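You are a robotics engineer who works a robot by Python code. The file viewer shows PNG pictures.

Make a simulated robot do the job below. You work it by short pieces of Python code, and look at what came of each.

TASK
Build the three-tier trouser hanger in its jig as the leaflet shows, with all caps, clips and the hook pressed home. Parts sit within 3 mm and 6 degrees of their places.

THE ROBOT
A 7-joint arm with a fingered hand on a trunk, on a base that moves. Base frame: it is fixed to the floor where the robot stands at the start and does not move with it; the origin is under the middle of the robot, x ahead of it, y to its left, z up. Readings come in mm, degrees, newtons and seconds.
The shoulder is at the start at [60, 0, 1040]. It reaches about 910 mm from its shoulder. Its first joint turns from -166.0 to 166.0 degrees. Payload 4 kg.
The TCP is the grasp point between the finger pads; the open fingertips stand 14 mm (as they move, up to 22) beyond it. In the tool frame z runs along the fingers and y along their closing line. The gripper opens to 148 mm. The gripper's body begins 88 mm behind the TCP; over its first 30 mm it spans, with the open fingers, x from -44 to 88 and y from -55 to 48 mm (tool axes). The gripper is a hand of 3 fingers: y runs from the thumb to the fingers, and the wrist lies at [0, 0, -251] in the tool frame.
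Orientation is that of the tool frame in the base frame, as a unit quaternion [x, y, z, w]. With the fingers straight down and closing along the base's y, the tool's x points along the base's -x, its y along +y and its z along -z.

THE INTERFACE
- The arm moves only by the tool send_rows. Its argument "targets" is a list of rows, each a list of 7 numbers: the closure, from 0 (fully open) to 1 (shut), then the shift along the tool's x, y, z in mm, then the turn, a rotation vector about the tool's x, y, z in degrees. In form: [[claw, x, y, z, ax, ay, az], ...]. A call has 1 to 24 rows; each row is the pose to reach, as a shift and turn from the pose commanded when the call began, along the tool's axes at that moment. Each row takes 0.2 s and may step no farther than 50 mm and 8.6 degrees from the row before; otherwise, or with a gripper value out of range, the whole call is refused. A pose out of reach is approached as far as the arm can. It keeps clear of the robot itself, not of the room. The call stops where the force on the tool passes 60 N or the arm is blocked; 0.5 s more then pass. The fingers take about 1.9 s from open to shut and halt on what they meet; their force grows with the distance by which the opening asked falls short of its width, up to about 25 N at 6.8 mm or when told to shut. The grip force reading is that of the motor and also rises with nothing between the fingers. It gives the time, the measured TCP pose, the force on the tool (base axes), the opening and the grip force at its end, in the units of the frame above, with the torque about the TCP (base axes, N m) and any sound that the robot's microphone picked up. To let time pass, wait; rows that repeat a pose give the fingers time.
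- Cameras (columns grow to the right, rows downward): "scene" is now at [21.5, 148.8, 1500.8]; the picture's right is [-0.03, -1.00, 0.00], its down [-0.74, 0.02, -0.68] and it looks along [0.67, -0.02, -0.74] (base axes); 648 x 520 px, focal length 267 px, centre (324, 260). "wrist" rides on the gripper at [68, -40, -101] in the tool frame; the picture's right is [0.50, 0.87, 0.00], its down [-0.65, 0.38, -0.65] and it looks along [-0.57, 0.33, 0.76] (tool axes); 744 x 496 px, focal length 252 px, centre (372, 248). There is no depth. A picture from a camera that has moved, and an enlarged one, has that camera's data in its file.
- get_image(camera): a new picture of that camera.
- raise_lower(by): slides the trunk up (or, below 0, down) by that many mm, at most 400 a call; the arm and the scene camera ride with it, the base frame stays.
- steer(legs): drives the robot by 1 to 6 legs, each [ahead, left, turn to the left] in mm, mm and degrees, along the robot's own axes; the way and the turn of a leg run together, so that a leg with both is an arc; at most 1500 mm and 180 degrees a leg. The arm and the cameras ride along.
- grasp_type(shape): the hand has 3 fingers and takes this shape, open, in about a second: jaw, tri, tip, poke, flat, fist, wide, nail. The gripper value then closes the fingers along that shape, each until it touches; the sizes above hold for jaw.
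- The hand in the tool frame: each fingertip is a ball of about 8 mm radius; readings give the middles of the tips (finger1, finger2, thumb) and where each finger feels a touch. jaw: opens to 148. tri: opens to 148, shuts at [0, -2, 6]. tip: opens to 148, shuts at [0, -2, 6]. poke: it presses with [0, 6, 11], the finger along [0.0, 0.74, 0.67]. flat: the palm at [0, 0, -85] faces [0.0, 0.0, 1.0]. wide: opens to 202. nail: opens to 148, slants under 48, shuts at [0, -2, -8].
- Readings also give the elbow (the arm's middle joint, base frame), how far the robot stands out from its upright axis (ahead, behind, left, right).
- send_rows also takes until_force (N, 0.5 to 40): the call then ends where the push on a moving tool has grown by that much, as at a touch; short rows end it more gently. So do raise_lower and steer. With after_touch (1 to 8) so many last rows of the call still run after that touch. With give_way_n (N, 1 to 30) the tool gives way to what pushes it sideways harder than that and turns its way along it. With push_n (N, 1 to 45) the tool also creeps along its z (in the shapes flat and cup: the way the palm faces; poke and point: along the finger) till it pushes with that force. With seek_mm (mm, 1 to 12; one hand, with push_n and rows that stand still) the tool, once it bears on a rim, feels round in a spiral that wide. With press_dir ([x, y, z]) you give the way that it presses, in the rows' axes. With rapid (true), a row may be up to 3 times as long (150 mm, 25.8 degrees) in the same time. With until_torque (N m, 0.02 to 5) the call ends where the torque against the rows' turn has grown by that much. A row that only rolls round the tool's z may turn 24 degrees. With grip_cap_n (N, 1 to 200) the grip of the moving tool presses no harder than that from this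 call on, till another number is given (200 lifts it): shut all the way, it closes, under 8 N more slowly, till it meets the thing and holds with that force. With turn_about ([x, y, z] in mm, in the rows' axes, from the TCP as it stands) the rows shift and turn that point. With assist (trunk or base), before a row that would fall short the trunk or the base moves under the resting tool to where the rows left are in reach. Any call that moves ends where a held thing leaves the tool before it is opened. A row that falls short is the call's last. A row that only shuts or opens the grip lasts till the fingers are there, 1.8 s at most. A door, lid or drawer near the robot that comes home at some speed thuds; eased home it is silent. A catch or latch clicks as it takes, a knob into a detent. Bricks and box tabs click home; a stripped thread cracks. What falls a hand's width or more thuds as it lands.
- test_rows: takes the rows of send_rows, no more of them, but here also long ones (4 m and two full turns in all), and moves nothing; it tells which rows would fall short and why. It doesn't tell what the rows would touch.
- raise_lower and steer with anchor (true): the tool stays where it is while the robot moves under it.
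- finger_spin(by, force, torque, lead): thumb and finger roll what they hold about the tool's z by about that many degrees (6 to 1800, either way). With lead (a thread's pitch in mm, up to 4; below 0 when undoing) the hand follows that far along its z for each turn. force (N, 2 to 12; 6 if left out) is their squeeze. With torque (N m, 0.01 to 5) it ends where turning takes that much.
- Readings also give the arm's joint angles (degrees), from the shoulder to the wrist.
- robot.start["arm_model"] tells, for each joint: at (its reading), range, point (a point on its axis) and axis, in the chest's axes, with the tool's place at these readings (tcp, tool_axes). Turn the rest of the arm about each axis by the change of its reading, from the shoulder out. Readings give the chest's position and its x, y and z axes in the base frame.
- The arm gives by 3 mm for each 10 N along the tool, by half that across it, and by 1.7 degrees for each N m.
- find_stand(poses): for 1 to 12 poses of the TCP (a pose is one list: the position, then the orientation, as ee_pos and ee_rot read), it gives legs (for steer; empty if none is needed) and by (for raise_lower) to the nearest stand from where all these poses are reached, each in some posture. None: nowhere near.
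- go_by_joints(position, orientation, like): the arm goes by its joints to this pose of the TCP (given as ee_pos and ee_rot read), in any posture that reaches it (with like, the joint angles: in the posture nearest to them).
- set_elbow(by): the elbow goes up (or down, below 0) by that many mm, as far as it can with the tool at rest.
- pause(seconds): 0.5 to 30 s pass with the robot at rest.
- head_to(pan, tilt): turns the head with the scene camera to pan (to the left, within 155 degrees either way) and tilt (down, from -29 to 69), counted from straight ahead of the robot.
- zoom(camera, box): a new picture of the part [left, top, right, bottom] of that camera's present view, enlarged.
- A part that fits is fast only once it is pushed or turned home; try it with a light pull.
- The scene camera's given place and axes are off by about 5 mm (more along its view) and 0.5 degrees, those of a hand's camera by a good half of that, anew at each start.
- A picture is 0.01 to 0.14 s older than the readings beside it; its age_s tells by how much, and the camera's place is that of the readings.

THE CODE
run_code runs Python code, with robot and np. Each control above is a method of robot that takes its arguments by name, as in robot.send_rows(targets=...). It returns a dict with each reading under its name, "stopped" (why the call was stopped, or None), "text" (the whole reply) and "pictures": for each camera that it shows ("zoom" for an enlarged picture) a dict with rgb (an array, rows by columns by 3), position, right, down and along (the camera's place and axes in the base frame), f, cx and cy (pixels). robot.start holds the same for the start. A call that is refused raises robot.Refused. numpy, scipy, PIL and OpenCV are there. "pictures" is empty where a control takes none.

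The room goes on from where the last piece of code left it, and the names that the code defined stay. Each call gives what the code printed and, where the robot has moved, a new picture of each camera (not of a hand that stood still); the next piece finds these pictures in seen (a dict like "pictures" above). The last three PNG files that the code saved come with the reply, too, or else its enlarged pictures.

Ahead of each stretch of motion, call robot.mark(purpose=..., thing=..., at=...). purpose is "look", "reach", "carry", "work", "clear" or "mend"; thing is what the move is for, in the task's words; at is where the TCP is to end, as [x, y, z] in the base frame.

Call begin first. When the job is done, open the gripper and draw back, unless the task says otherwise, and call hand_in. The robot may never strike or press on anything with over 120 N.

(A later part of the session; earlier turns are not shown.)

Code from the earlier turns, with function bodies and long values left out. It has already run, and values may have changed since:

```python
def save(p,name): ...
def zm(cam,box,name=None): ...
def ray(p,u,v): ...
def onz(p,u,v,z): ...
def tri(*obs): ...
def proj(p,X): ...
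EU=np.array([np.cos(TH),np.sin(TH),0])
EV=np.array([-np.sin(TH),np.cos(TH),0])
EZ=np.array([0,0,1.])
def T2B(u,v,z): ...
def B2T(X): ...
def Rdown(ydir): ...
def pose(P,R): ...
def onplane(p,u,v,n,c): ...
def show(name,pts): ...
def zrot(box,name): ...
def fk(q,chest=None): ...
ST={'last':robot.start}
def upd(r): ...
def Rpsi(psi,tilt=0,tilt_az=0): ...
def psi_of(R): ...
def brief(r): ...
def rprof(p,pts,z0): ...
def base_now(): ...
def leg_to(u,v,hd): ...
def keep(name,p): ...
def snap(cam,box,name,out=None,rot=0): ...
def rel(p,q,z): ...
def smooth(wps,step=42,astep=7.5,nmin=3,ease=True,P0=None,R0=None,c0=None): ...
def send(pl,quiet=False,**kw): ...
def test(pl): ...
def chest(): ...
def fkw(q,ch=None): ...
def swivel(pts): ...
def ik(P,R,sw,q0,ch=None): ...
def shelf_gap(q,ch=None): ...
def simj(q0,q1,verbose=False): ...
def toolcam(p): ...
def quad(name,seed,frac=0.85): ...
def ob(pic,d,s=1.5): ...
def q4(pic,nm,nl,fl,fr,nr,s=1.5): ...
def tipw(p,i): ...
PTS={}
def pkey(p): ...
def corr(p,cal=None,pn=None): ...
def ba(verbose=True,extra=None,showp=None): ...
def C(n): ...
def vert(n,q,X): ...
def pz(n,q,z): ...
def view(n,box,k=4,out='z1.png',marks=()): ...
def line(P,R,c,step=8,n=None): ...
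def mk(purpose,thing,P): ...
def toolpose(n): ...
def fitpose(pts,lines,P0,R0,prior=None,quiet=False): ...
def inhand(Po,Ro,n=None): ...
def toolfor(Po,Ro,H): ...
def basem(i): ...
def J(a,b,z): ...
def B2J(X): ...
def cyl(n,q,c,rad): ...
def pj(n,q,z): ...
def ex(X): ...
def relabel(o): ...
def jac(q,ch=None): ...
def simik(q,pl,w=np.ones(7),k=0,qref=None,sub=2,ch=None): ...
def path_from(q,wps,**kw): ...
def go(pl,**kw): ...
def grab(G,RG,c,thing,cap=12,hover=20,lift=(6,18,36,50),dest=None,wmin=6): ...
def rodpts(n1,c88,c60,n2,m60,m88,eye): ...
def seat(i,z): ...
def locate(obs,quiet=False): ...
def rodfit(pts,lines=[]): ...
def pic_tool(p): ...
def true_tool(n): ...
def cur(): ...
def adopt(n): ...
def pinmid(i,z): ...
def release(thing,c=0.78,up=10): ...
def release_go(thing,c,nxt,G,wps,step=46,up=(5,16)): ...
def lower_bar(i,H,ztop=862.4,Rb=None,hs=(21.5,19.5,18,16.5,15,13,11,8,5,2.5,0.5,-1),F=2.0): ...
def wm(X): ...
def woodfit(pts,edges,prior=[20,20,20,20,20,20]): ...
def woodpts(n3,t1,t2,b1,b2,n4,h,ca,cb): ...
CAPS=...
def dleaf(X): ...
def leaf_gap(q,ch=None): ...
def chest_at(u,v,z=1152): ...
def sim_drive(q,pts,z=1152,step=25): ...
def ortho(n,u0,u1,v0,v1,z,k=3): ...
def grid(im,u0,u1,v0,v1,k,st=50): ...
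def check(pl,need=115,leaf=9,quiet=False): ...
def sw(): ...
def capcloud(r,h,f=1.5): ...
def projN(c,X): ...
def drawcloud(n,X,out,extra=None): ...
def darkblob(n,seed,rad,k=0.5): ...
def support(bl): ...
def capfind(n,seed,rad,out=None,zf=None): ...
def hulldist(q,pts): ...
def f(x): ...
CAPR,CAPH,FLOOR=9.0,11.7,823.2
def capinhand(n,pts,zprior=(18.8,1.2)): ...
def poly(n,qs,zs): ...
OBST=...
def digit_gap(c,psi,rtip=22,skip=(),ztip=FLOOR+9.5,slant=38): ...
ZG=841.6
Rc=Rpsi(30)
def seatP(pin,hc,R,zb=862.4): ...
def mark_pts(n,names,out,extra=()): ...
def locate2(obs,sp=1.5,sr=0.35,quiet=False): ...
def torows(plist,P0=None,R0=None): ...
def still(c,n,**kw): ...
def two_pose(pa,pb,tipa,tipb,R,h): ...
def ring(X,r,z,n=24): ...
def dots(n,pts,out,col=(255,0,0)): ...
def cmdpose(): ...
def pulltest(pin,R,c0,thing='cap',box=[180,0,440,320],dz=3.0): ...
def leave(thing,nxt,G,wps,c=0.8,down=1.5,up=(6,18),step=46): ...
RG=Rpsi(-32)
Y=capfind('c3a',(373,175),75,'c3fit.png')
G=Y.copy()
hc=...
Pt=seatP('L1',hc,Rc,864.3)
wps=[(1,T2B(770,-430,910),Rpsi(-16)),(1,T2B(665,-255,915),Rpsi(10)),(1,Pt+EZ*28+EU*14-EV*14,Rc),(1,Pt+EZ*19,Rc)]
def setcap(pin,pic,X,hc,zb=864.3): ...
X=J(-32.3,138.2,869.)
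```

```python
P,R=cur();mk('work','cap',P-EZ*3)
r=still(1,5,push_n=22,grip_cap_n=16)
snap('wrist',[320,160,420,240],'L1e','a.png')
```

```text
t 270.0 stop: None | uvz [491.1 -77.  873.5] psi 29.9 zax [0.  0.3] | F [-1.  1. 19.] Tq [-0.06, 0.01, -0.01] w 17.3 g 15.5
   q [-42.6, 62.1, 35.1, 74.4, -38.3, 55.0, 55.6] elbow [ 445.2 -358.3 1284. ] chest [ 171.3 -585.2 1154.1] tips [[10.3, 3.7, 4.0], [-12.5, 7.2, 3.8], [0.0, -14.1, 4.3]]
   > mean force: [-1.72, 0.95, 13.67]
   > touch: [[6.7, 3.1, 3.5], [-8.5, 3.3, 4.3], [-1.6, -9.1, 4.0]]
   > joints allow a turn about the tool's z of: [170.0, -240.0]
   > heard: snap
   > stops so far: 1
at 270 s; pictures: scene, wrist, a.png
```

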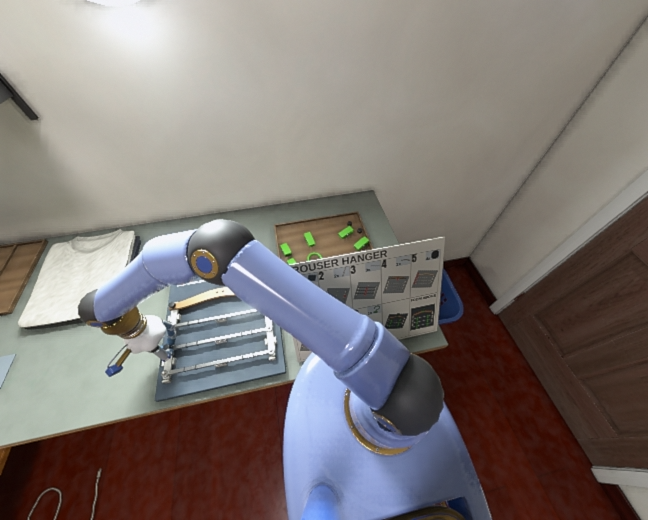

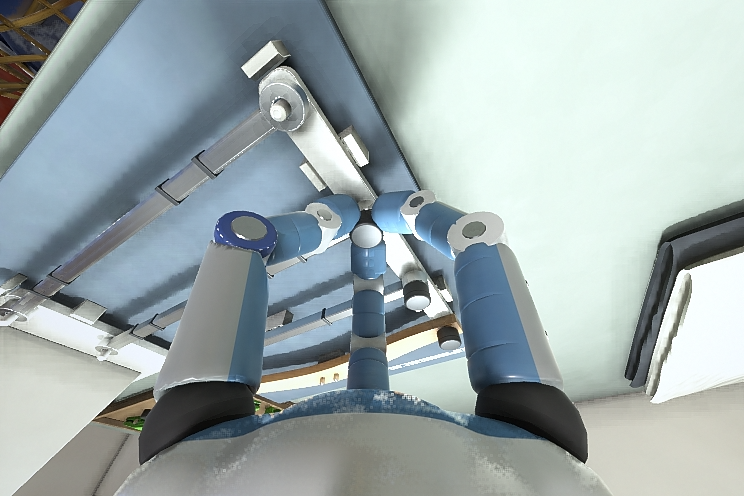

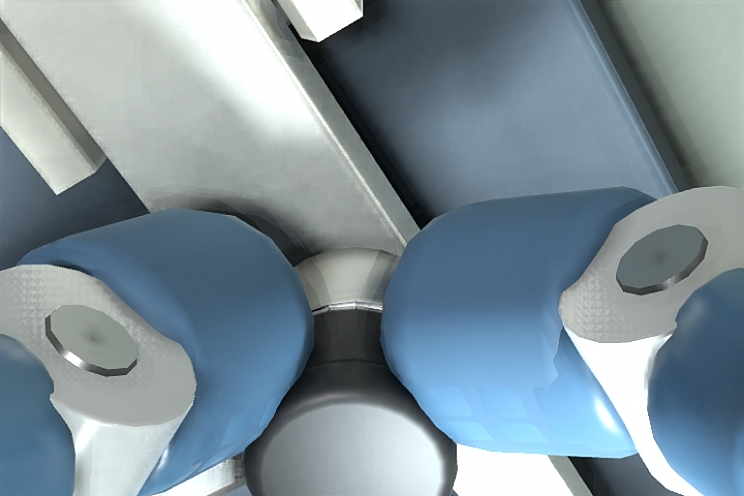

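```python
def pull_now(dz=4.0,box=[180,0,440,320]):
    snap('wrist',box,'pl0','a.png');P,R=cur()
    r=send([(1,P-EZ*2,R),(1,P+EZ*dz/2,R)]+[(1,P+EZ*dz,R)]*3)
    snap('wrist',box,'pl1','b.png');return r
r=pull_now()
```

```text
t 271.1 stop: None | uvz [492.5 -78.2 877.3] psi 29.9 zax [-0.1 -0.1] | F [-0.3  0.8 -1.2] Tq [0.01, -0.0, -0.02] w 17.3 g 16.2
   q [-42.6, 61.6, 35.2, 74.5, -37.9, 55.6, 55.3] elbow [ 446.2 -360.1 1289.2] chest [ 173.9 -584.9 1152.9] tips [[10.3, 3.7, 4.0], [-11.9, 6.8, 5.3], [0.0, -14.1, 4.3]]
   > mean force: [-0.98, 0.42, -1.09]
   > touch: [[6.7, 3.0, 4.1], [-8.3, 3.7, 3.9], [-1.1, -8.3, 4.4]]
   > joints allow a turn about the tool's z of: [170.0, -240.0]
   > stops so far: 1
at 271 s; pictures: scene, wrist, a.png, b.png
```

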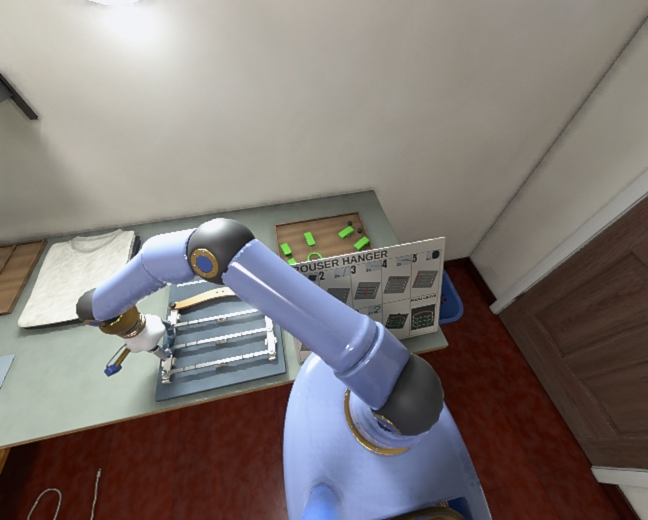

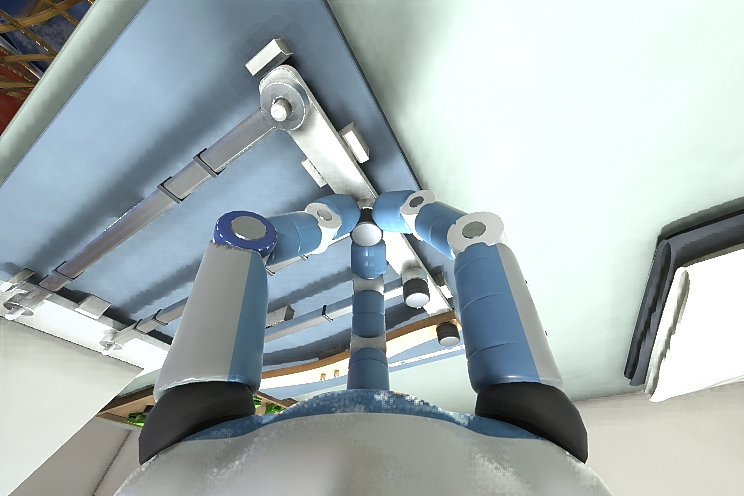

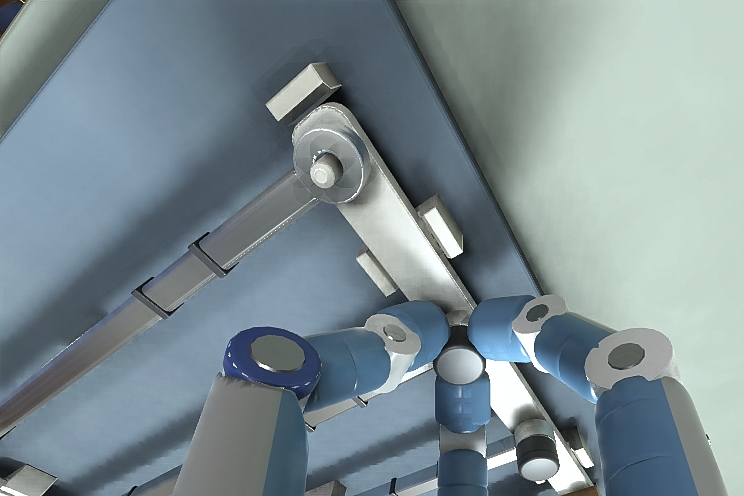

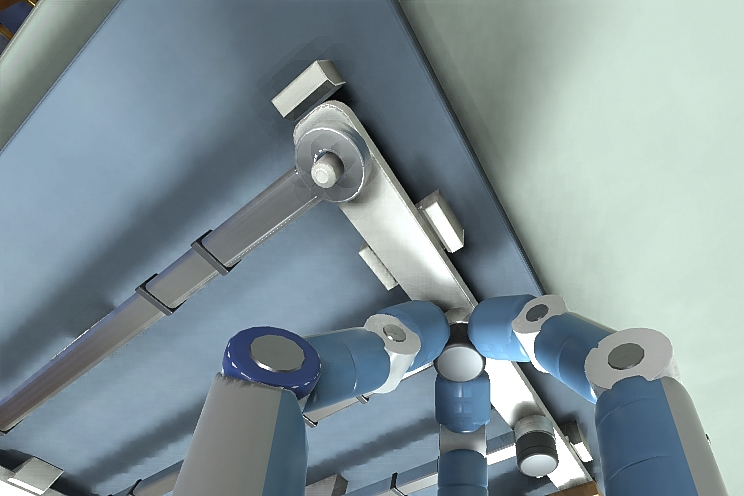

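```python
c=B2T(CAPS['c4']);G=T2B(c[0],c[1],ZG);RG=Rpsi(40)
wps=[(0.8,T2B(680,-255,915),Rpsi(32)),(0.8,T2B(800,-450,908),Rpsi(36)),(0.8,T2B(c[0]-4,c[1]+16,ZG+42),RG),(0.8,G+EZ*24,RG)]
r=leave('cap','cap',G,wps,down=3,up=(8,24))
q=snap('wrist',[290,140,450,300],'c4a','c4a.png')
```

```text
rows 23 leaf gaps [ 35.  36. 154. 148. 170.] end swivel -37 end q [ 22.  78.  38.  40. -39.  71. -37.] margins [121.  40. 109.  38. 125.  44. 117.] OK
rows 19 leaf gaps [ 35.  36. 154. 148. 170.] end swivel -37 end q [ 22.  78.  38.  40. -39.  71. -37.] margins [124.  40. 109.  38. 125.  44. 119.] OK
t 277.3 stop: None | uvz [ 870.8 -696.   868.7] psi 40.0 zax [ 0.1 -0.1] | F [-0.   0.3  0.3] Tq [-0.02, -0.03, 0.0] w 29.6 g 0.2
   q [21.2, 77.7, 36.3, 38.5, -37.7, 71.0, -37.9] elbow [ 555.4 -685.1 1197.1] chest [ 174.1 -585.4 1152.6] tips [[19.9, 10.6, 5.3], [-19.4, 10.7, 6.3], [-0.5, -22.4, 6.3]]
   > joints allow a turn about the tool's z of: [220.0, -140.0]
   > stops so far: 1
   swivel -35 leaf gaps [ 34.  36. 273. 244. 314.]
at 277 s; pictures: scene, wrist, c4a.png
```

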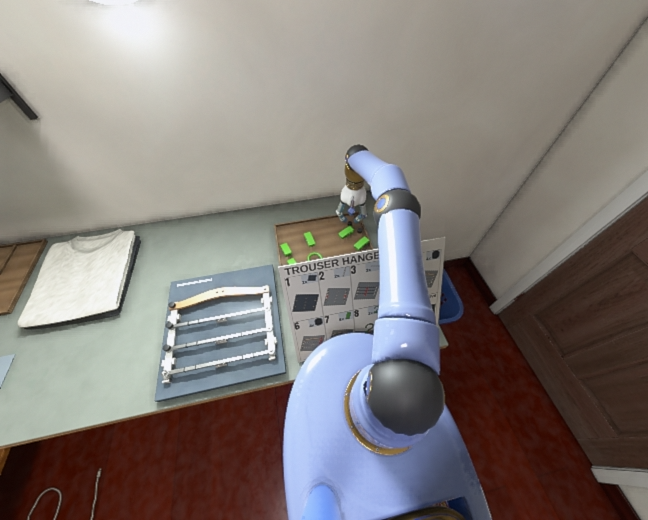

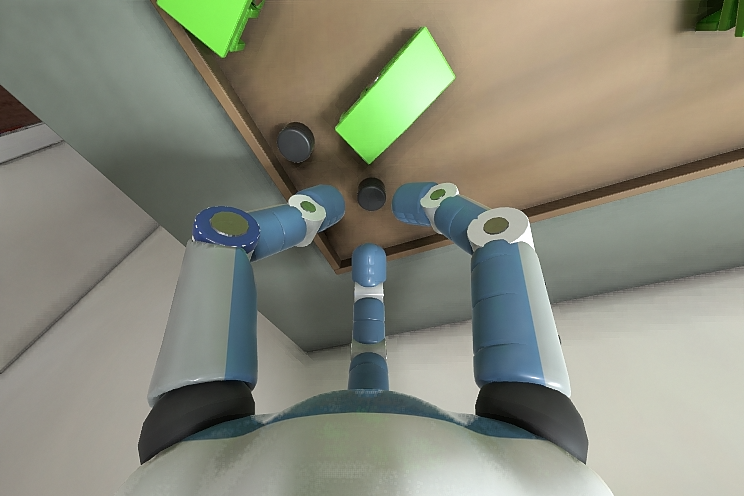

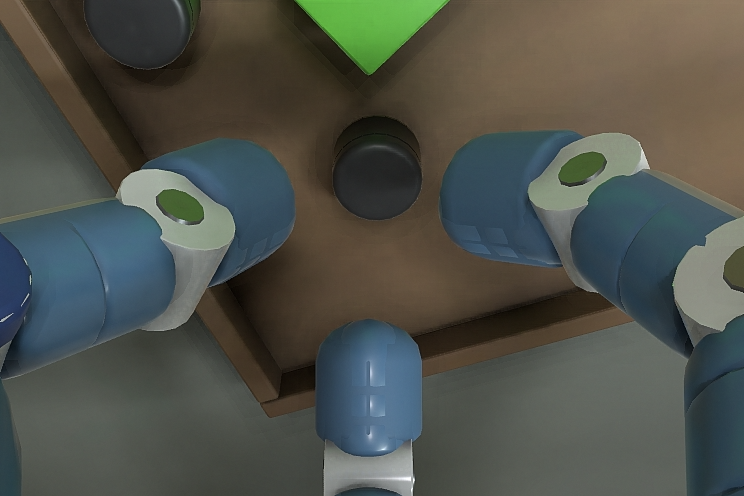

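```python
Y=capfind('c4a',(377,170),72,'c4fit.png')
snap('wrist',[230,10,470,190],'c5a','c5a.png')
snap('wrist',[130,0,290,80],'k5a','k5a.png')
```

```text
cap [ 869.  -693.7  823.2] median res 0.3
at 277 s; pictures: c4fit.png, c5a.png, k5a.png
```

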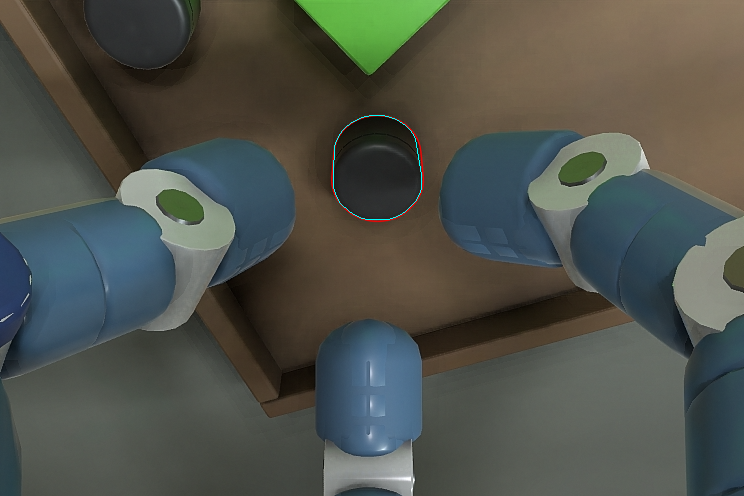

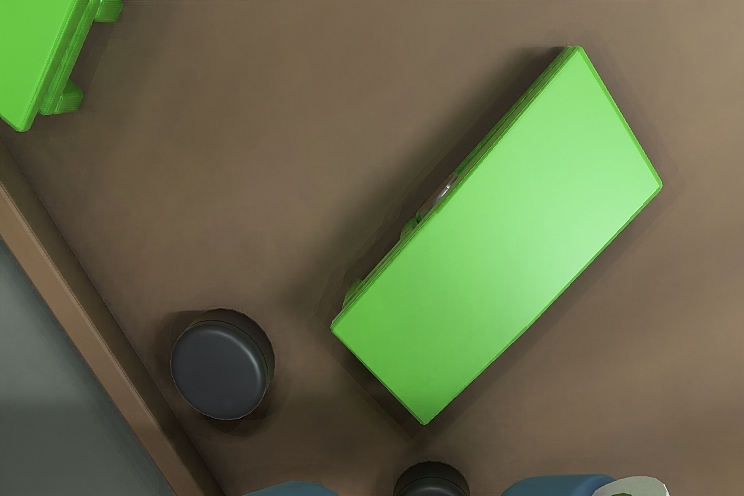

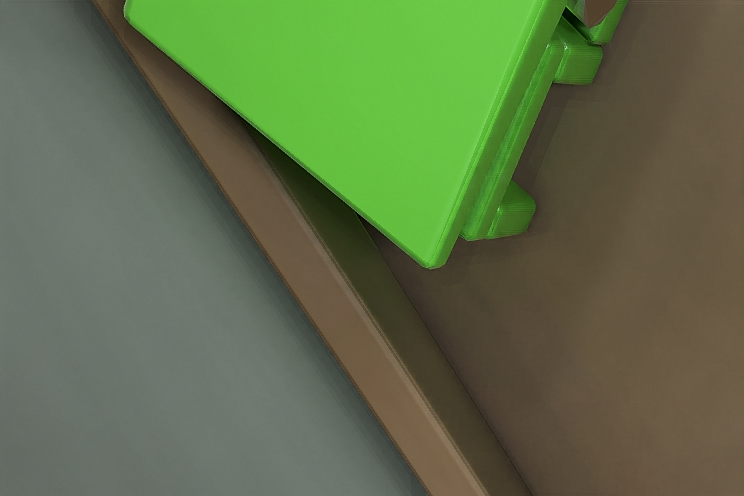

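```python
print('c5 top',pz('c5a',(219,369),835)); 
for p_ in [(0,138),(224,496)]: print('rim foot',pz('c5a',p_,FLOOR))
for p_ in [(0,178),(200,490),(0,236),(175,496)]: print('rim top',pz('c5a',p_,831.5))
for p_ in [(330,327),(424,426)]: print('k4 saddle end',pz('c5a',p_,845),pz('c5a',p_,843))
for p_ in [(580,46),(663,186)]: print('k4 jaw end',pz('c5a',p_,834),pz('c5a',p_,838))
G=Y.copy();G[2]=840.8
Pt=PTS['L0'].copy();Pt[2]=882
r=grab(G,RG,0.8,'cap',cap=12,dest=Pt,lift=(6,18,36,56))
q=snap('wrist',[320,175,420,255],'c4h','c4h.png')
```

```text
c5 top [ 824.4 -720.   835. ]
rim foot [ 781.3 -739.1  823.2]
rim foot [ 852.3 -738.8  823.2]
rim top [ 786.3 -738.8  831.5]
rim top [ 846.  -738.9  831.5]
rim top [ 792.9 -744.8  831.5]
rim top [ 845.4 -744.8  831.5]
k4 saddle end [ 822.6 -695.   845. ] [ 823.1 -695.4  843. ]
k4 saddle end [ 844.  -686.1  845. ] [ 844.8 -686.4  843. ]
k4 jaw end [ 802.6 -646.4  834. ] [ 802.4 -647.   838. ]
k4 jaw end [ 824.  -637.3  834. ] [ 823.2 -638.2  838. ]
t 278.8 stop: None | uvz [ 870.1 -692.6  841.7] psi 39.9 zax [ 0.3 -0.2] | F [-0.  -0.1 -0.7] Tq [0.05, -0.0, 0.0] w 29.6 g 0.1
   q [20.7, 80.0, 35.5, 38.4, -38.0, 68.5, -37.5] elbow [ 555.8 -682.3 1185.1] chest [ 174.1 -585.3 1152.6] tips [[19.9, 10.6, 5.3], [-19.4, 10.7, 6.3], [-0.5, -22.4, 6.3]]
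   > joints allow a turn about the tool's z of: [220.0, -140.0]
   > stops so far: 1
t 280.2 stop: None | uvz [ 869.9 -692.3  841.7] psi 39.9 zax [ 0.3 -0.2] | F [-1.6  0.1  0.4] Tq [-0.01, -0.02, 0.01] w 13.2 g 11.9
   q [20.7, 80.0, 35.5, 38.5, -38.0, 68.5, -37.4] elbow [ 555.8 -682.3 1185.1] chest [ 174.  -585.4 1152.6] tips [[13.3, 7.0, 6.1], [-10.4, 5.8, 6.0], [-0.8, -15.5, 6.4]]
   > mean force: [-0.27, 0.18, 0.86]
   > touch: [[8.2, 4.4, 6.5], [-6.9, 3.3, 6.5], [-0.6, -9.8, 5.7]]
   > joints allow a turn about the tool's z of: [220.0, -140.0]
   > stops so far: 1
t 281.6 stop: None | uvz [ 869.1 -691.4  897.7] psi 39.9 zax [ 0.3 -0.2] | F [ 0.6 -0.5  1.5] Tq [-0.0, -0.02, 0.02] w 12.6 g 11.9
   q [21.3, 74.1, 35.8, 40.7, -36.3, 72.3, -37.3] elbow [ 551.5 -684.3 1218. ] chest [ 173.9 -585.3 1152.6] tips [[11.9, 6.6, 6.1], [-10.4, 5.8, 6.0], [-0.8, -15.5, 6.4]]
   > touch: [[8.1, 4.5, 6.7], [-6.0, 3.7, 6.6], [-1.2, -9.5, 6.3]]
   > joints allow a turn about the tool's z of: [220.0, -140.0]
   > stops so far: 1
at 282 s; pictures: scene, wrist, c4h.png
```

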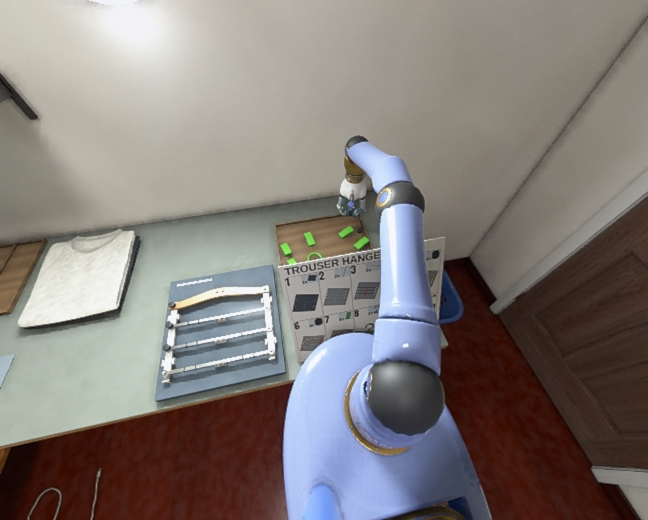

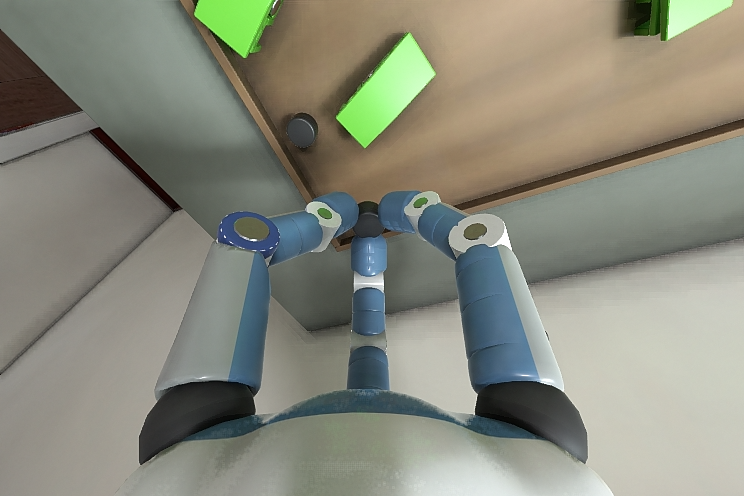

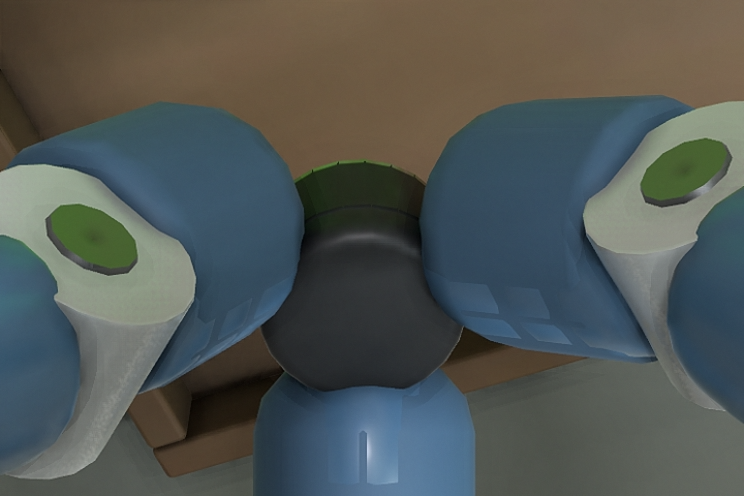

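```python
del OBST['c4']
CAPS['c5']=T2B(824.4,-720,FLOOR)
def circ(u,v,r=9): return np.array([[u+r*np.cos(t),v+r*np.sin(t)] for t in np.linspace(0,2*np.pi,12,endpoint=False)])
OBST['c5']=(circ(824.4,-720),835);OBST['k4']=(np.array([[823.6,-637.7],[844.2,-686.1],[822.7,-695],[802.5,-646.6]]),845)
OBST['rimR']=(np.array([[625,-739.5],[924,-738.7],[924,-745],[625,-746]]),831.5)
snap('wrist',[260,20,460,170],'c5b')
hc=capinhand('c4h',[(297,178),(320,165),(352,160),(390,165),(424,182),(262,330),(274,358),(464,328),(452,356)],zprior=(18.3,1.2))
PTS['L1']=J(-32.3,138.2,869.);PTS['L0']=J(-97.4,137.8,869.)
Pt=seatP('L0',hc,Rc,864.3);print(B2T(Pt))
mk('carry','cap',Pt)
wps=[(1,T2B(790,-450,910),Rpsi(36)),(1,T2B(640,-255,918),Rpsi(32)),(1,Pt+EZ*28+EU*16-EV*12,Rc),(1,Pt+EZ*19,Rc)]
r=go(smooth(wps,step=46))
snap('wrist',[320,160,420,240],'L0b');mark_pts('L0b',['L0'],'a.png',extra=[PTS['L0']-EZ*6.6])
```

```text
cap bottom centre in hand [0.44, -0.25, 18.78] res [-1.  -1.4 -0.4  0.5  1.1  1.  -0.4 -0.4 -1.2  0.9 -0.5  0.4]
[426.  -80.2 883.1]
rows 19 leaf gaps [ 65.  67. 131. 134. 145.] end swivel -27 end q [-48.  54.  34.  83. -35.  53.  62.] margins [116.  46. 111.  43. 128.  45. 110.] OK
t 285.9 stop: None | uvz [423.6 -81.4 901.7] psi 30.1 zax [-0.1 -0.1] | F [ 0.1 -0.7 -0.5] Tq [-0.02, 0.02, 0.0] w 12.9 g 11.8
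   q [-46.3, 54.7, 35.7, 84.2, -36.4, 53.2, 63.1] elbow [ 416.1 -358.7 1324.9] chest [ 174.2 -585.3 1152.3] tips [[11.9, 6.6, 6.1], [-10.4, 5.8, 6.0], [-0.8, -15.5, 6.4]]
   > touch: [[7.9, 4.6, 6.7], [-5.6, 3.7, 5.4], [0.3, -8.6, 6.4]]
   > joints allow a turn about the tool's z of: [170.0, -250.0]
   > stops so far: 1
   swivel -28 leaf gaps [187. 194. 291. 370. 291.]
L0b L0 397.2 272.9
L0b [425.6 -79.9 862.4] 396.7 239.0
at 286 s; pictures: scene, wrist, a.png
```

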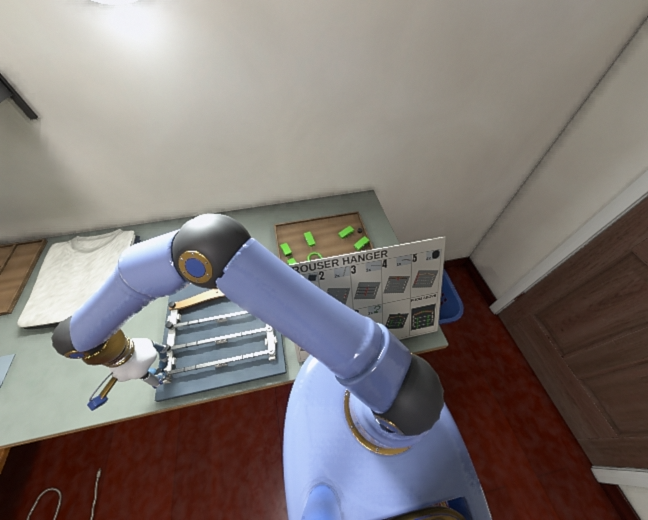

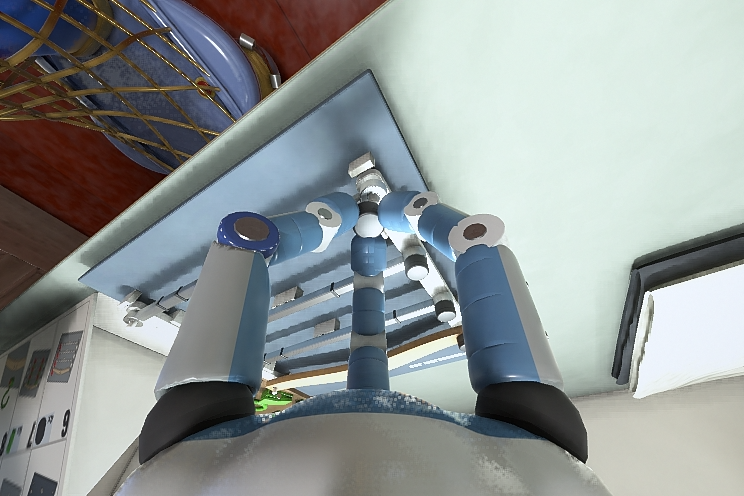

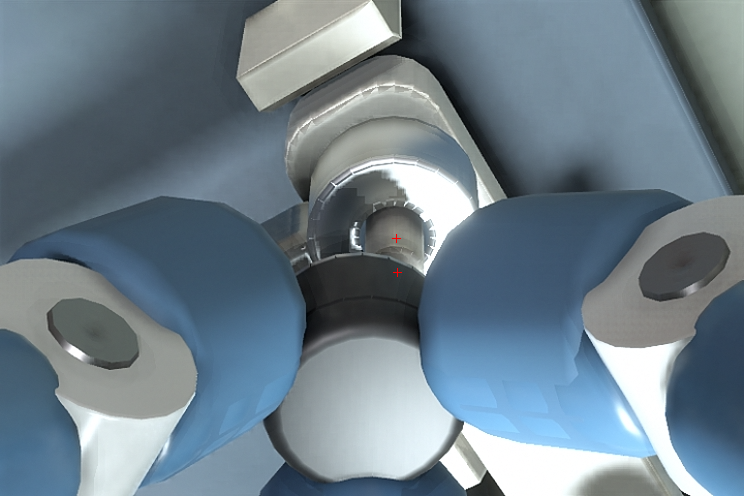

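```python
print(pj('L0b',(395,276),869))
X=J(-97.2,137.6,869.)
r=setcap('L0','L0b',X,hc,zb=864.8)
snap('wrist',[320,160,420,240],'L0d','a.png')
```

```text
[-97.2 137.4 869. ]
from [423.2 -82.4 901.8] to [426.3 -80.4 883.6]
t 287.8 stop: None | uvz [426.6 -79.1 883.5] psi 30.1 zax [-0.1  0.1] | F [-0.1 -0.5 -0.5] Tq [0.03, -0.04, -0.02] w 12.9 g 11.4
   q [-46.9, 56.9, 34.6, 83.2, -37.2, 51.6, 62.9] elbow [ 418.6 -353.1 1312.4] chest [ 174.1 -585.3 1152.3] tips [[11.9, 6.6, 6.1], [-11.3, 7.1, 5.5], [0.1, -13.2, 6.1]]
   > touch: [[8.9, 3.6, 7.3], [-6.7, 3.4, 5.5], [0.2, -8.3, 5.7]]
   > joints allow a turn about the tool's z of: [170.0, -250.0]
   > stops so far: 1
at 288 s; pictures: scene, wrist, a.png
```

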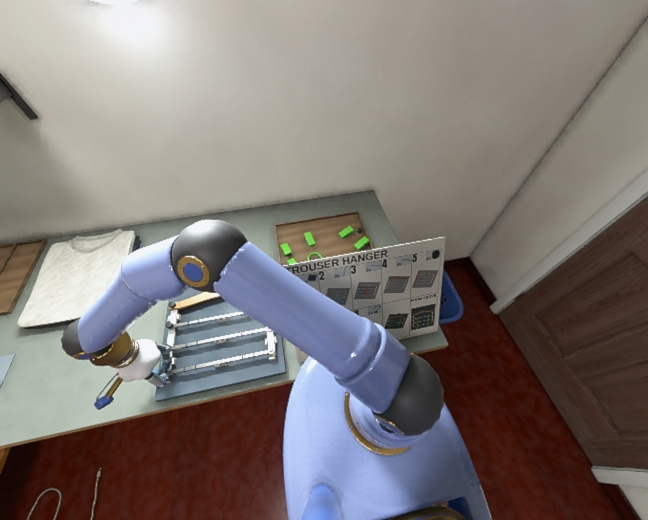

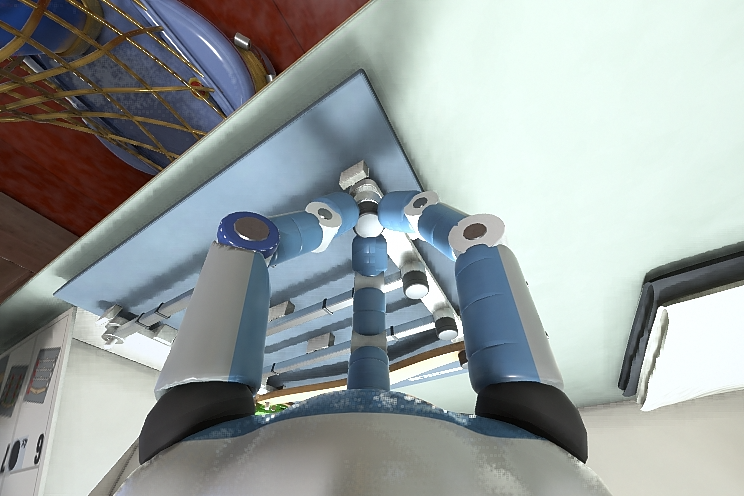

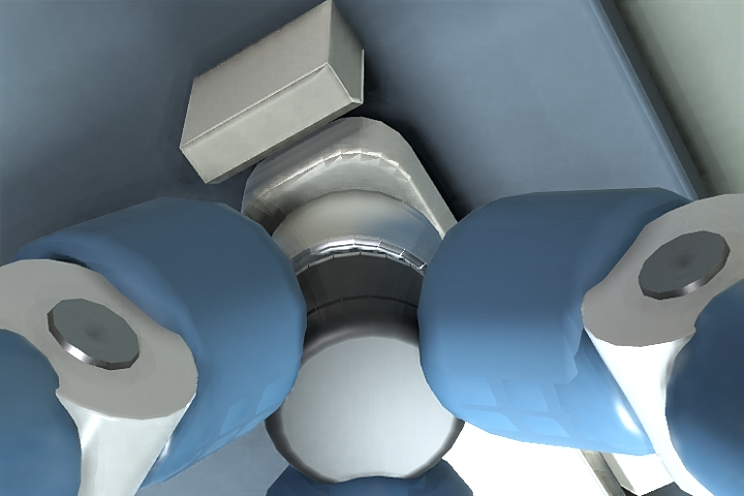

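```python
def to_two(pa,pb,tilt_u):
    """let go of a cap and stand thumb over pa, finger 2 over pb"""
    P,R=cur();t=np.hypot(tilt_u,3.6);R2=Rpsi(30.55,t,np.degrees(np.arctan2(3.6,tilt_u)))
    T=two_pose(pa,pb,[0.3,-38,6],[-32,18.5,5.7],R2,878.7+8.7);mk('work','cap',T)
    pl=[(0.8,P,R),(0.76,P+EZ*9,R),(0.7,P+EZ*19,R)]+smooth([(0.6,T+EZ*8,R2)],step=20,P0=P+EZ*19,R0=R,c0=0.7,ease=False)
    assert check(pl)
    r=send(pl,grip_cap_n=200);return T,R2
T,R2=to_two('L0','L1',0.3)
snap('wrist',[280,140,400,220],'tp1');snap('wrist',[325,220,415,280],'tp2')
dots('tp1',ring(PTS['L0'],9,864.4)+ring(PTS['L0'],7.5,876.1),'a.png')
dots('tp2',ring(PTS['L1'],9,862.6)+ring(PTS['L1'],7.5,874.3),'b.png')
P,R=true_tool('tp1');tips=np.array(ST['last']['fingertips']);print([B2J(P+R@t) for t in tips],B2T(P),B2T(cur()[0]),B2T(T))
```

```text
rows 6 leaf gaps [174. 179. 291. 369. 294.] end swivel -29 end q [-44.  57.  36.  79. -37.  52.  59.] margins [117.  61. 111.  64. 127.  62. 109.] OK
t 290.5 stop: None | uvz [459.1 -60.1 902.2] psi 30.5 zax [-0.   3.3] | F [ 0.2 -0.7  0.1] Tq [-0.02, 0.01, 0.0] w 57.6 g 0.1
   q [-44.6, 57.3, 35.5, 78.5, -36.2, 52.4, 57.9] elbow [ 428.7 -361.3 1307. ] chest [ 174.  -585.3 1152.3] tips [[32.5, 18.8, 6.8], [-31.7, 18.8, 5.9], [0.1, -37.8, 6.5]]
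   > joints allow a turn about the tool's z of: [170.0, -240.0]
   > stops so far: 1
[array([-64. , 193.2, 897.1]), array([-31.9, 137.7, 894.9]), array([-96.8, 137. , 894.2])] [458.8 -62.1 901.8] [458.9 -61.2 902. ] [458.4 -61.2 894.4]
at 290 s; pictures: scene, wrist, a.png, b.png
```

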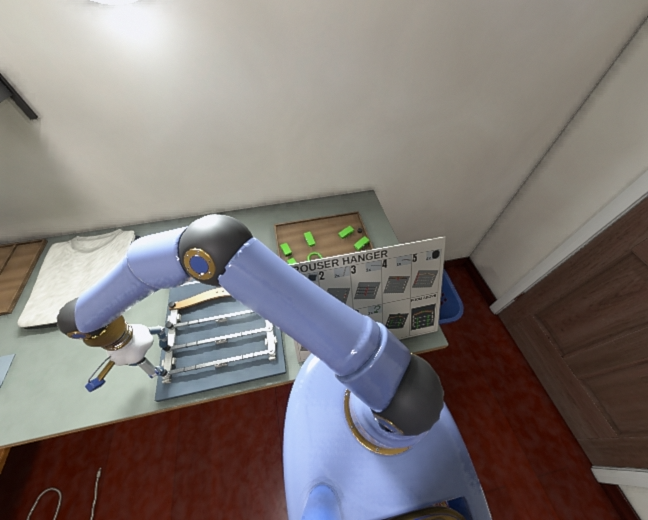

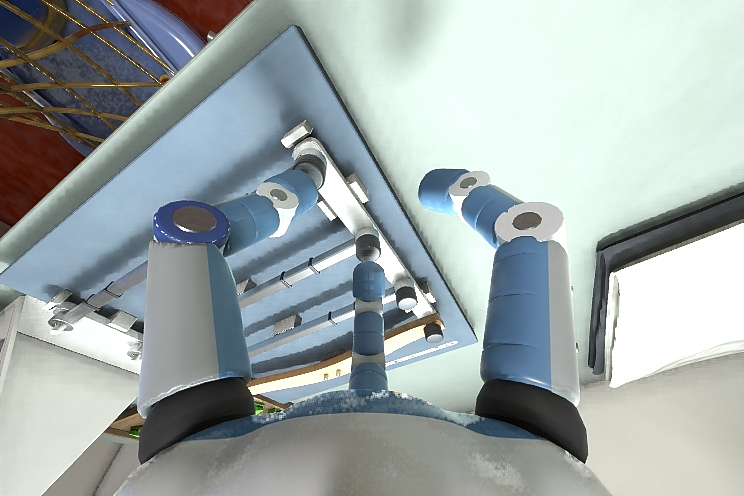

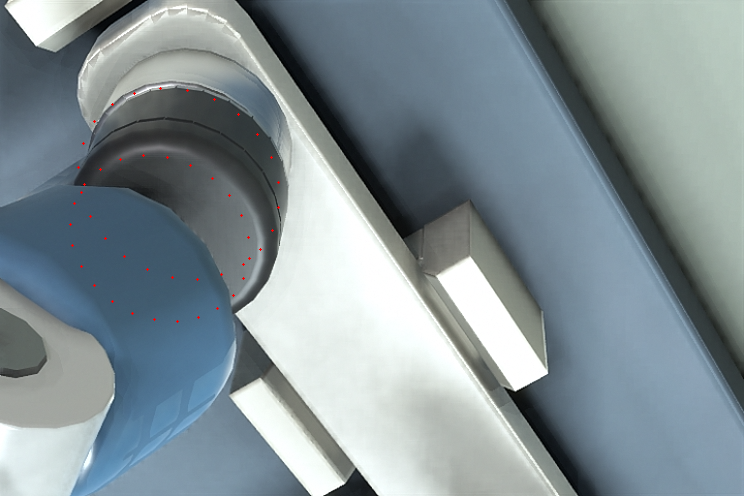

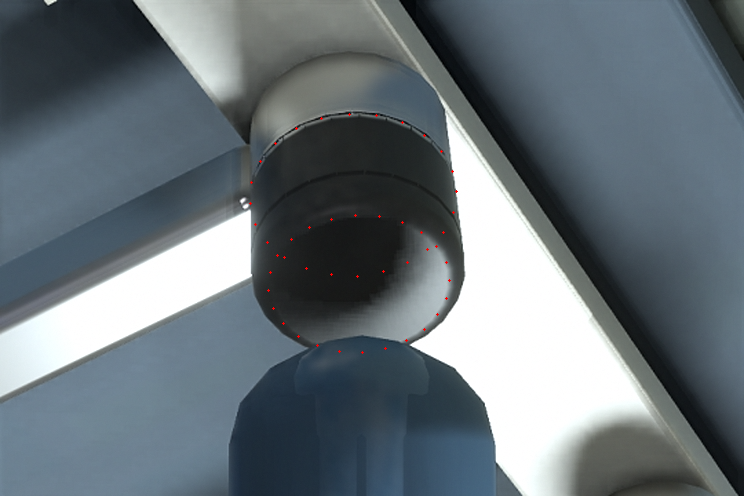

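```python
def press_two(du,dv,F=30):
    P,R=cur();T=P+EU*du+EV*dv
    r=send([(0.6,T-EZ*h,R) for h in (3,5.5,7.5,9.5,11.5,13)],until_force=4)
    if not r['stopped'] and r['ft_force'][2]<2: return r
    P,R=cur();pd=[float(a) for a in R.T@(-EZ)]
    r=still(0.6,5,push_n=F,press_dir=pd);return r
r=press_two(-0.6,1.5)
snap('wrist',[250,100,480,360],'tp4','a.png')
```

```text
t 292.1 stop: stopped in row 6: the force on the tool changed by as much as was asked; the commanded pose now lies on the row's line, as far along as the tool got | uvz [458.4 -58.9 894.4] psi 30.6 zax [-0.1  3.2] | F [ 1.3 -0.6  1.6] Tq [-0.06, 0.06, 0.0] w 59.1 g 0.1
   q [-44.4, 58.7, 36.4, 77.9, -37.9, 52.4, 58.7] elbow [ 433.5 -357.4 1305.6] chest [ 171.7 -585.5 1153.9] tips [[32.3, 18.4, 6.5], [-31.7, 18.8, 5.9], [0.1, -37.8, 6.5]]
   > touch: [-, -, [-5.0, -41.5, 15.0]]
   > joints allow a turn about the tool's z of: [170.0, -240.0]
   > stops so far: 1
   > stopped in row 6: the force on the tool changed by as much as was asked; the commanded pose now lies on the row's line, as far along as the tool got
t 293.6 stop: None | uvz [457.8 -61.  891.5] psi 30.6 zax [0.1 2.6] | F [ 0.3 -0.3 29.3] Tq [-0.66, 0.19, 0.03] w 59.6 g 0.1
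   q [-45.0, 59.4, 36.1, 77.0, -37.8, 53.2, 58.7] elbow [ 431.3 -354.9 1297.5] chest [ 172.7 -586.9 1154.2] tips [[32.3, 18.4, 6.5], [-31.9, 18.9, 4.9], [-0.5, -37.7, 5.5]]
   > mean force: [0.34, -0.12, 22.64]
   > touch: [-, [-34.5, 14.9, 14.1], [-3.5, -39.6, 14.0]]
   > joints allow a turn about the tool's z of: [170.0, -240.0]
   > heard: snap
   > stops so far: 1
at 294 s; pictures: scene, wrist, a.png
```

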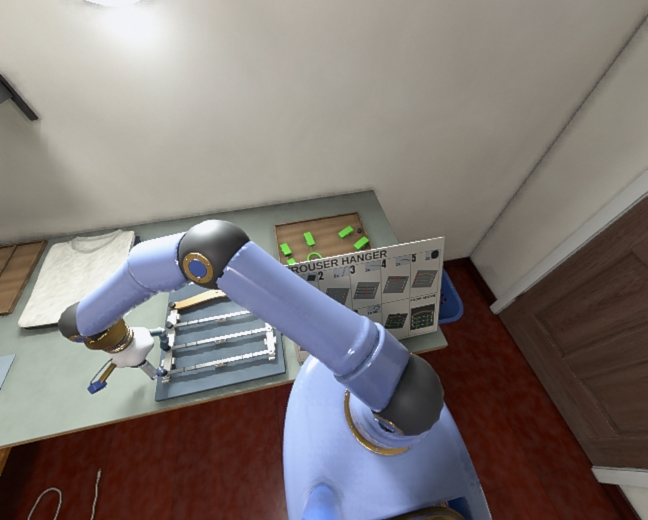

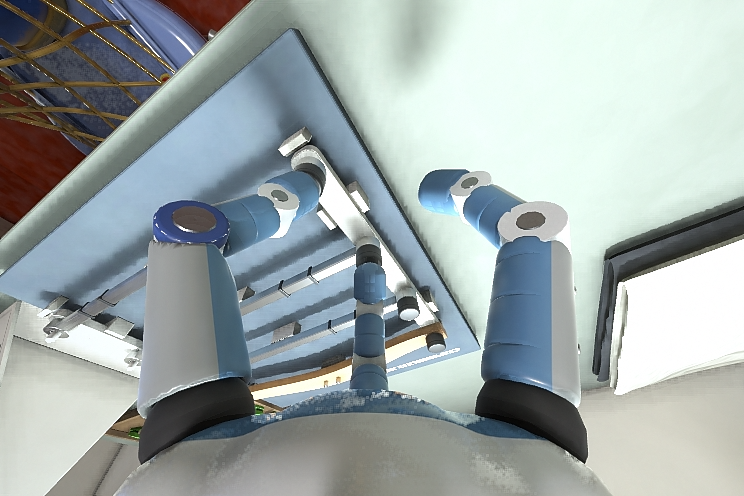

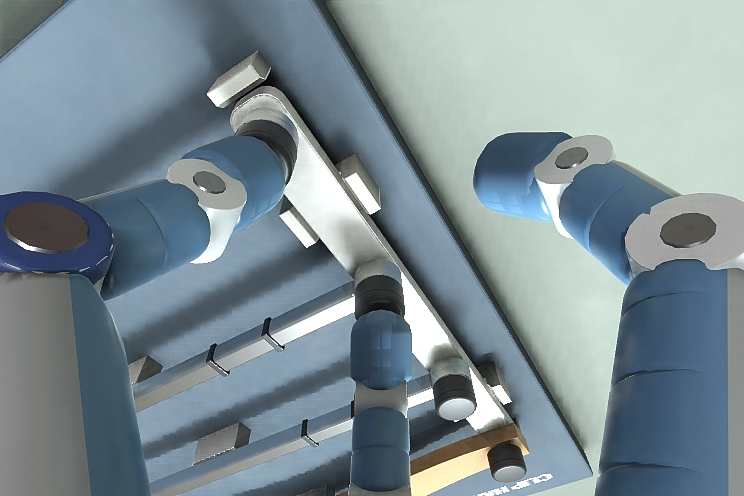

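```python
PTS['L0']=J(-97.4,138.0,869.)
r=pulltest('L0',Rc,0.6,box=[280,110,480,350],dz=4)
```

```text
t 297.9 stop: None | uvz [423.9 -80.4 876.2] psi 30.1 zax [ 0.2 -0.5] | F [ 0.8  0.3 -0.1] Tq [-0.0, -0.05, 0.03] w 14.2 g 10.0
   q [-47.7, 57.7, 34.0, 83.1, -37.6, 51.2, 63.6] elbow [ 418.  -344.9 1307.7] chest [ 173.4 -585.9 1153.5] tips [[13.3, 6.2, 4.9], [-11.7, 7.6, 6.8], [0.2, -12.9, 5.8]]
   > mean force: [0.27, -0.23, -0.03]
   > touch: [[7.9, 4.4, 5.1], [-7.7, 3.8, 6.2], [-1.3, -6.8, 5.3]]
   > joints allow a turn about the tool's z of: [170.0, -250.0]
   > stops so far: 1
t 298.8 stop: None | uvz [424.8 -79.1 879.5] psi 30.0 zax [ 0.1 -0.2] | F [-0.2  0.9 -0.6] Tq [0.02, -0.04, -0.01] w 14.2 g 10.5
   q [-47.6, 57.3, 34.1, 83.0, -37.3, 51.6, 63.4] elbow [ 419.8 -352.1 1309.1] chest [ 173.4 -585.9 1153.5] tips [[13.3, 6.2, 4.9], [-11.7, 7.6, 6.8], [0.2, -12.9, 5.8]]
   > mean force: [-0.32, -0.23, -0.53]
   > touch: [[7.1, 5.9, 5.3], [-8.1, 3.9, 6.0], [-1.3, -8.0, 4.7]]
   > joints allow a turn about the tool's z of: [170.0, -250.0]
   > stops so far: 1
at 299 s; pictures: scene, wrist, a.png, b.png
```

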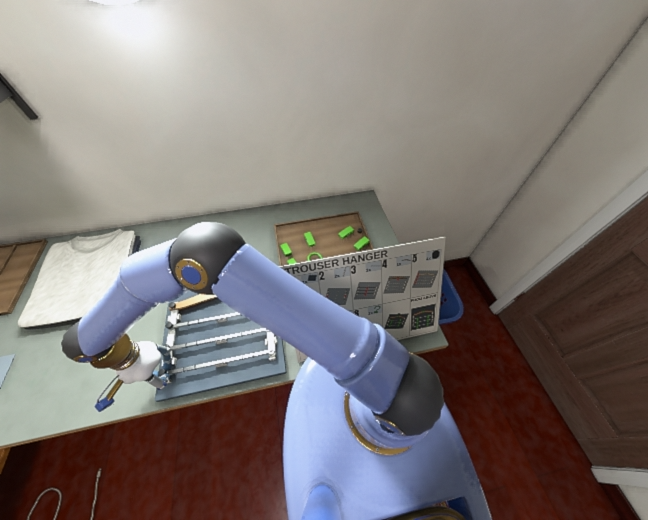

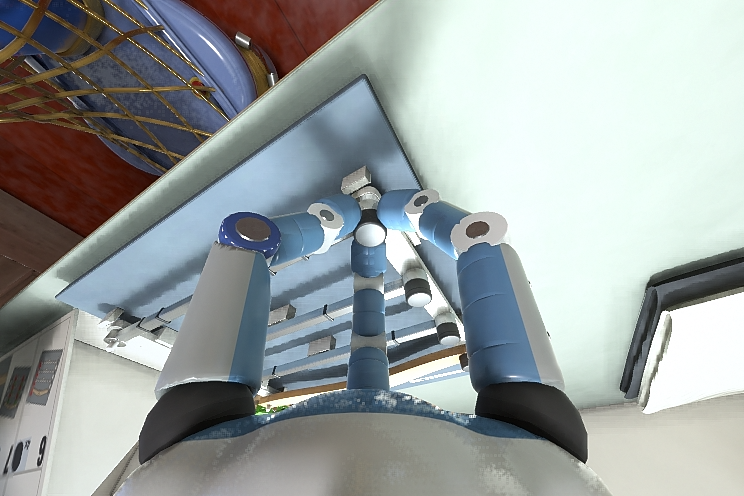

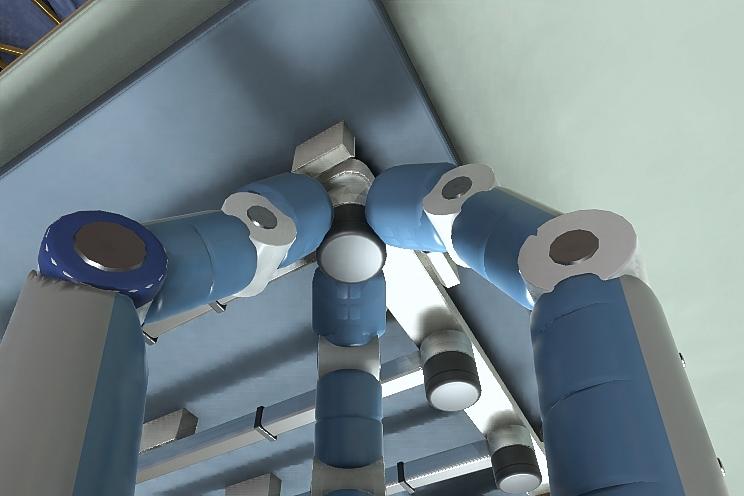

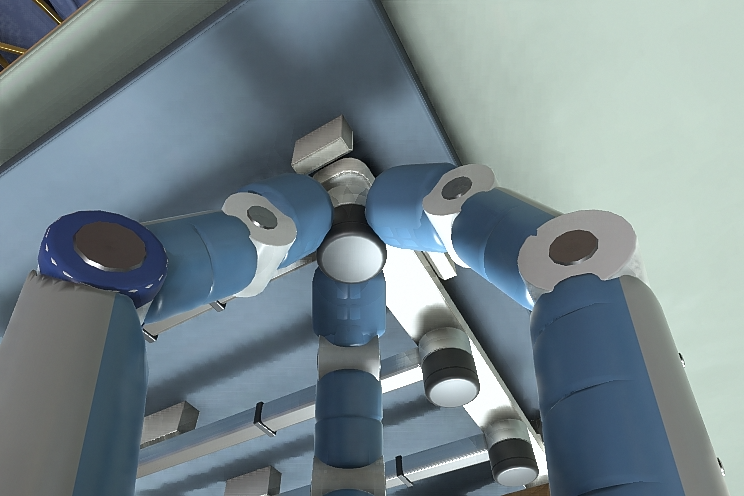

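```python
def best_grasp(name,rt=(20,21,22,24),off=4,psis=range(-60,60,3),c=None):
    c=B2T(CAPS[name])[:2] if c is None else np.array(c,float);out=[]
    for r_ in rt:
        for ps in psis:
            for du in np.arange(-off,off+.1,2):
                for dv in np.arange(-off,off+.1,2):
                    H=c+[du,dv]
                    own=min(np.linalg.norm(H+r_*np.array([np.cos(np.radians(a)),np.sin(np.radians(a))])-c) for a in (ps+180,ps+60,ps-60))-17.5
                    if own<1: continue
                    g,k=digit_gap(H,ps,r_,skip=(name,))
                    out.append((round(min(g,own)-0.15*np.hypot(du,dv),1),g,round(own,1),k,r_,ps,du,dv))
    out.sort(reverse=True);return out[:4]
for n in ['c6','c8','c5']:
    print(n)
    for o in best_grasp(n): print('  ',[x if isinstance(x,str) else float(x) for x in o])
```

```text
c6
   [4.4, 4.8, 5.2, 'c8', 24.0, -15.0, 2.0, 2.0]
   [4.1, 4.5, 5.1, 'k6', 24.0, -18.0, 2.0, 2.0]
   [3.7, 4.0, 4.6, 'k6', 24.0, -18.0, 2.0, 0.0]
   [3.5, 3.5, 3.5, 'k6', 21.0, -15.0, 0.0, 0.0]
c8
   [3.0, 3.4, 4.6, 'c6', 24.0, -30.0, -2.0, 2.0]
   [2.5, 3.7, 2.8, 'k6', 22.0, -30.0, -2.0, 0.0]
   [2.5, 2.5, 2.5, 'c6', 20.0, -33.0, 0.0, 0.0]
   [2.4, 3.2, 3.4, 'rimN', 24.0, -36.0, -4.0, 4.0]
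c5
   [-3.5, -2.8, 1.3, 'rimR', 21.0, 51.0, -2.0, 4.0]
   [-4.1, -3.4, 1.5, 'rimR', 21.0, 54.0, -2.0, 4.0]
   [-4.2, -3.5, 2.2, 'rimR', 22.0, 51.0, -2.0, 4.0]
   [-4.3, -3.6, 1.0, 'k4', 21.0, 48.0, -2.0, 4.0]
at 299 s; pictures: none, as the robot has not moved
```

```python
c=B2T(CAPS['c6'])+[1.5,1.5,0];G=T2B(c[0],c[1],ZG);RG=Rpsi(-15)
wps=[(0.8,T2B(600,-225,915),Rpsi(15)),(0.8,T2B(715,-420,912),Rpsi(-3)),(0.79,T2B(c[0]+3,c[1]+16,ZG+46),RG),(0.79,G+EZ*28,RG)]
r=leave('cap','cap',G,wps,down=3.2,up=(8,24))
q=snap('wrist',[290,140,450,300],'c6a','c6a.png')
```

```text
rows 21 leaf gaps [166.  85. 112. 127. 139.] end swivel -18 end q [ 24.  48.  24.  99. -29.  39.  32.] margins [116.  60. 112.  48. 127.  61. 109.] OK
rows 17 leaf gaps [167.  84. 111. 126. 138.] end swivel -18 end q [ 23.  48.  24. 100. -29.  39.  32.] margins [120.  64. 112.  47. 128.  62. 110.] OK
t 304.9 stop: None | uvz [ 710.6 -629.6  869.1] psi -15.1 zax [0. 0.] | F [0.2 0.6 0.1] Tq [-0.0, -0.01, 0.0] w 30.7 g 0.0
   q [23.7, 48.3, 24.2, 99.6, -29.1, 38.5, 31.9] elbow [ 491.  -681.1 1351.4] chest [ 173.5 -586.1 1153.9] tips [[20.0, 11.3, 6.2], [-19.8, 11.5, 5.8], [-0.2, -22.1, 5.7]]
   > joints allow a turn about the tool's z of: [210.0, -230.0]
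   > stops so far: 1
   swivel -18 leaf gaps [173.  84. 114. 152. 164.]
at 305 s; pictures: scene, wrist, c6a.png
```

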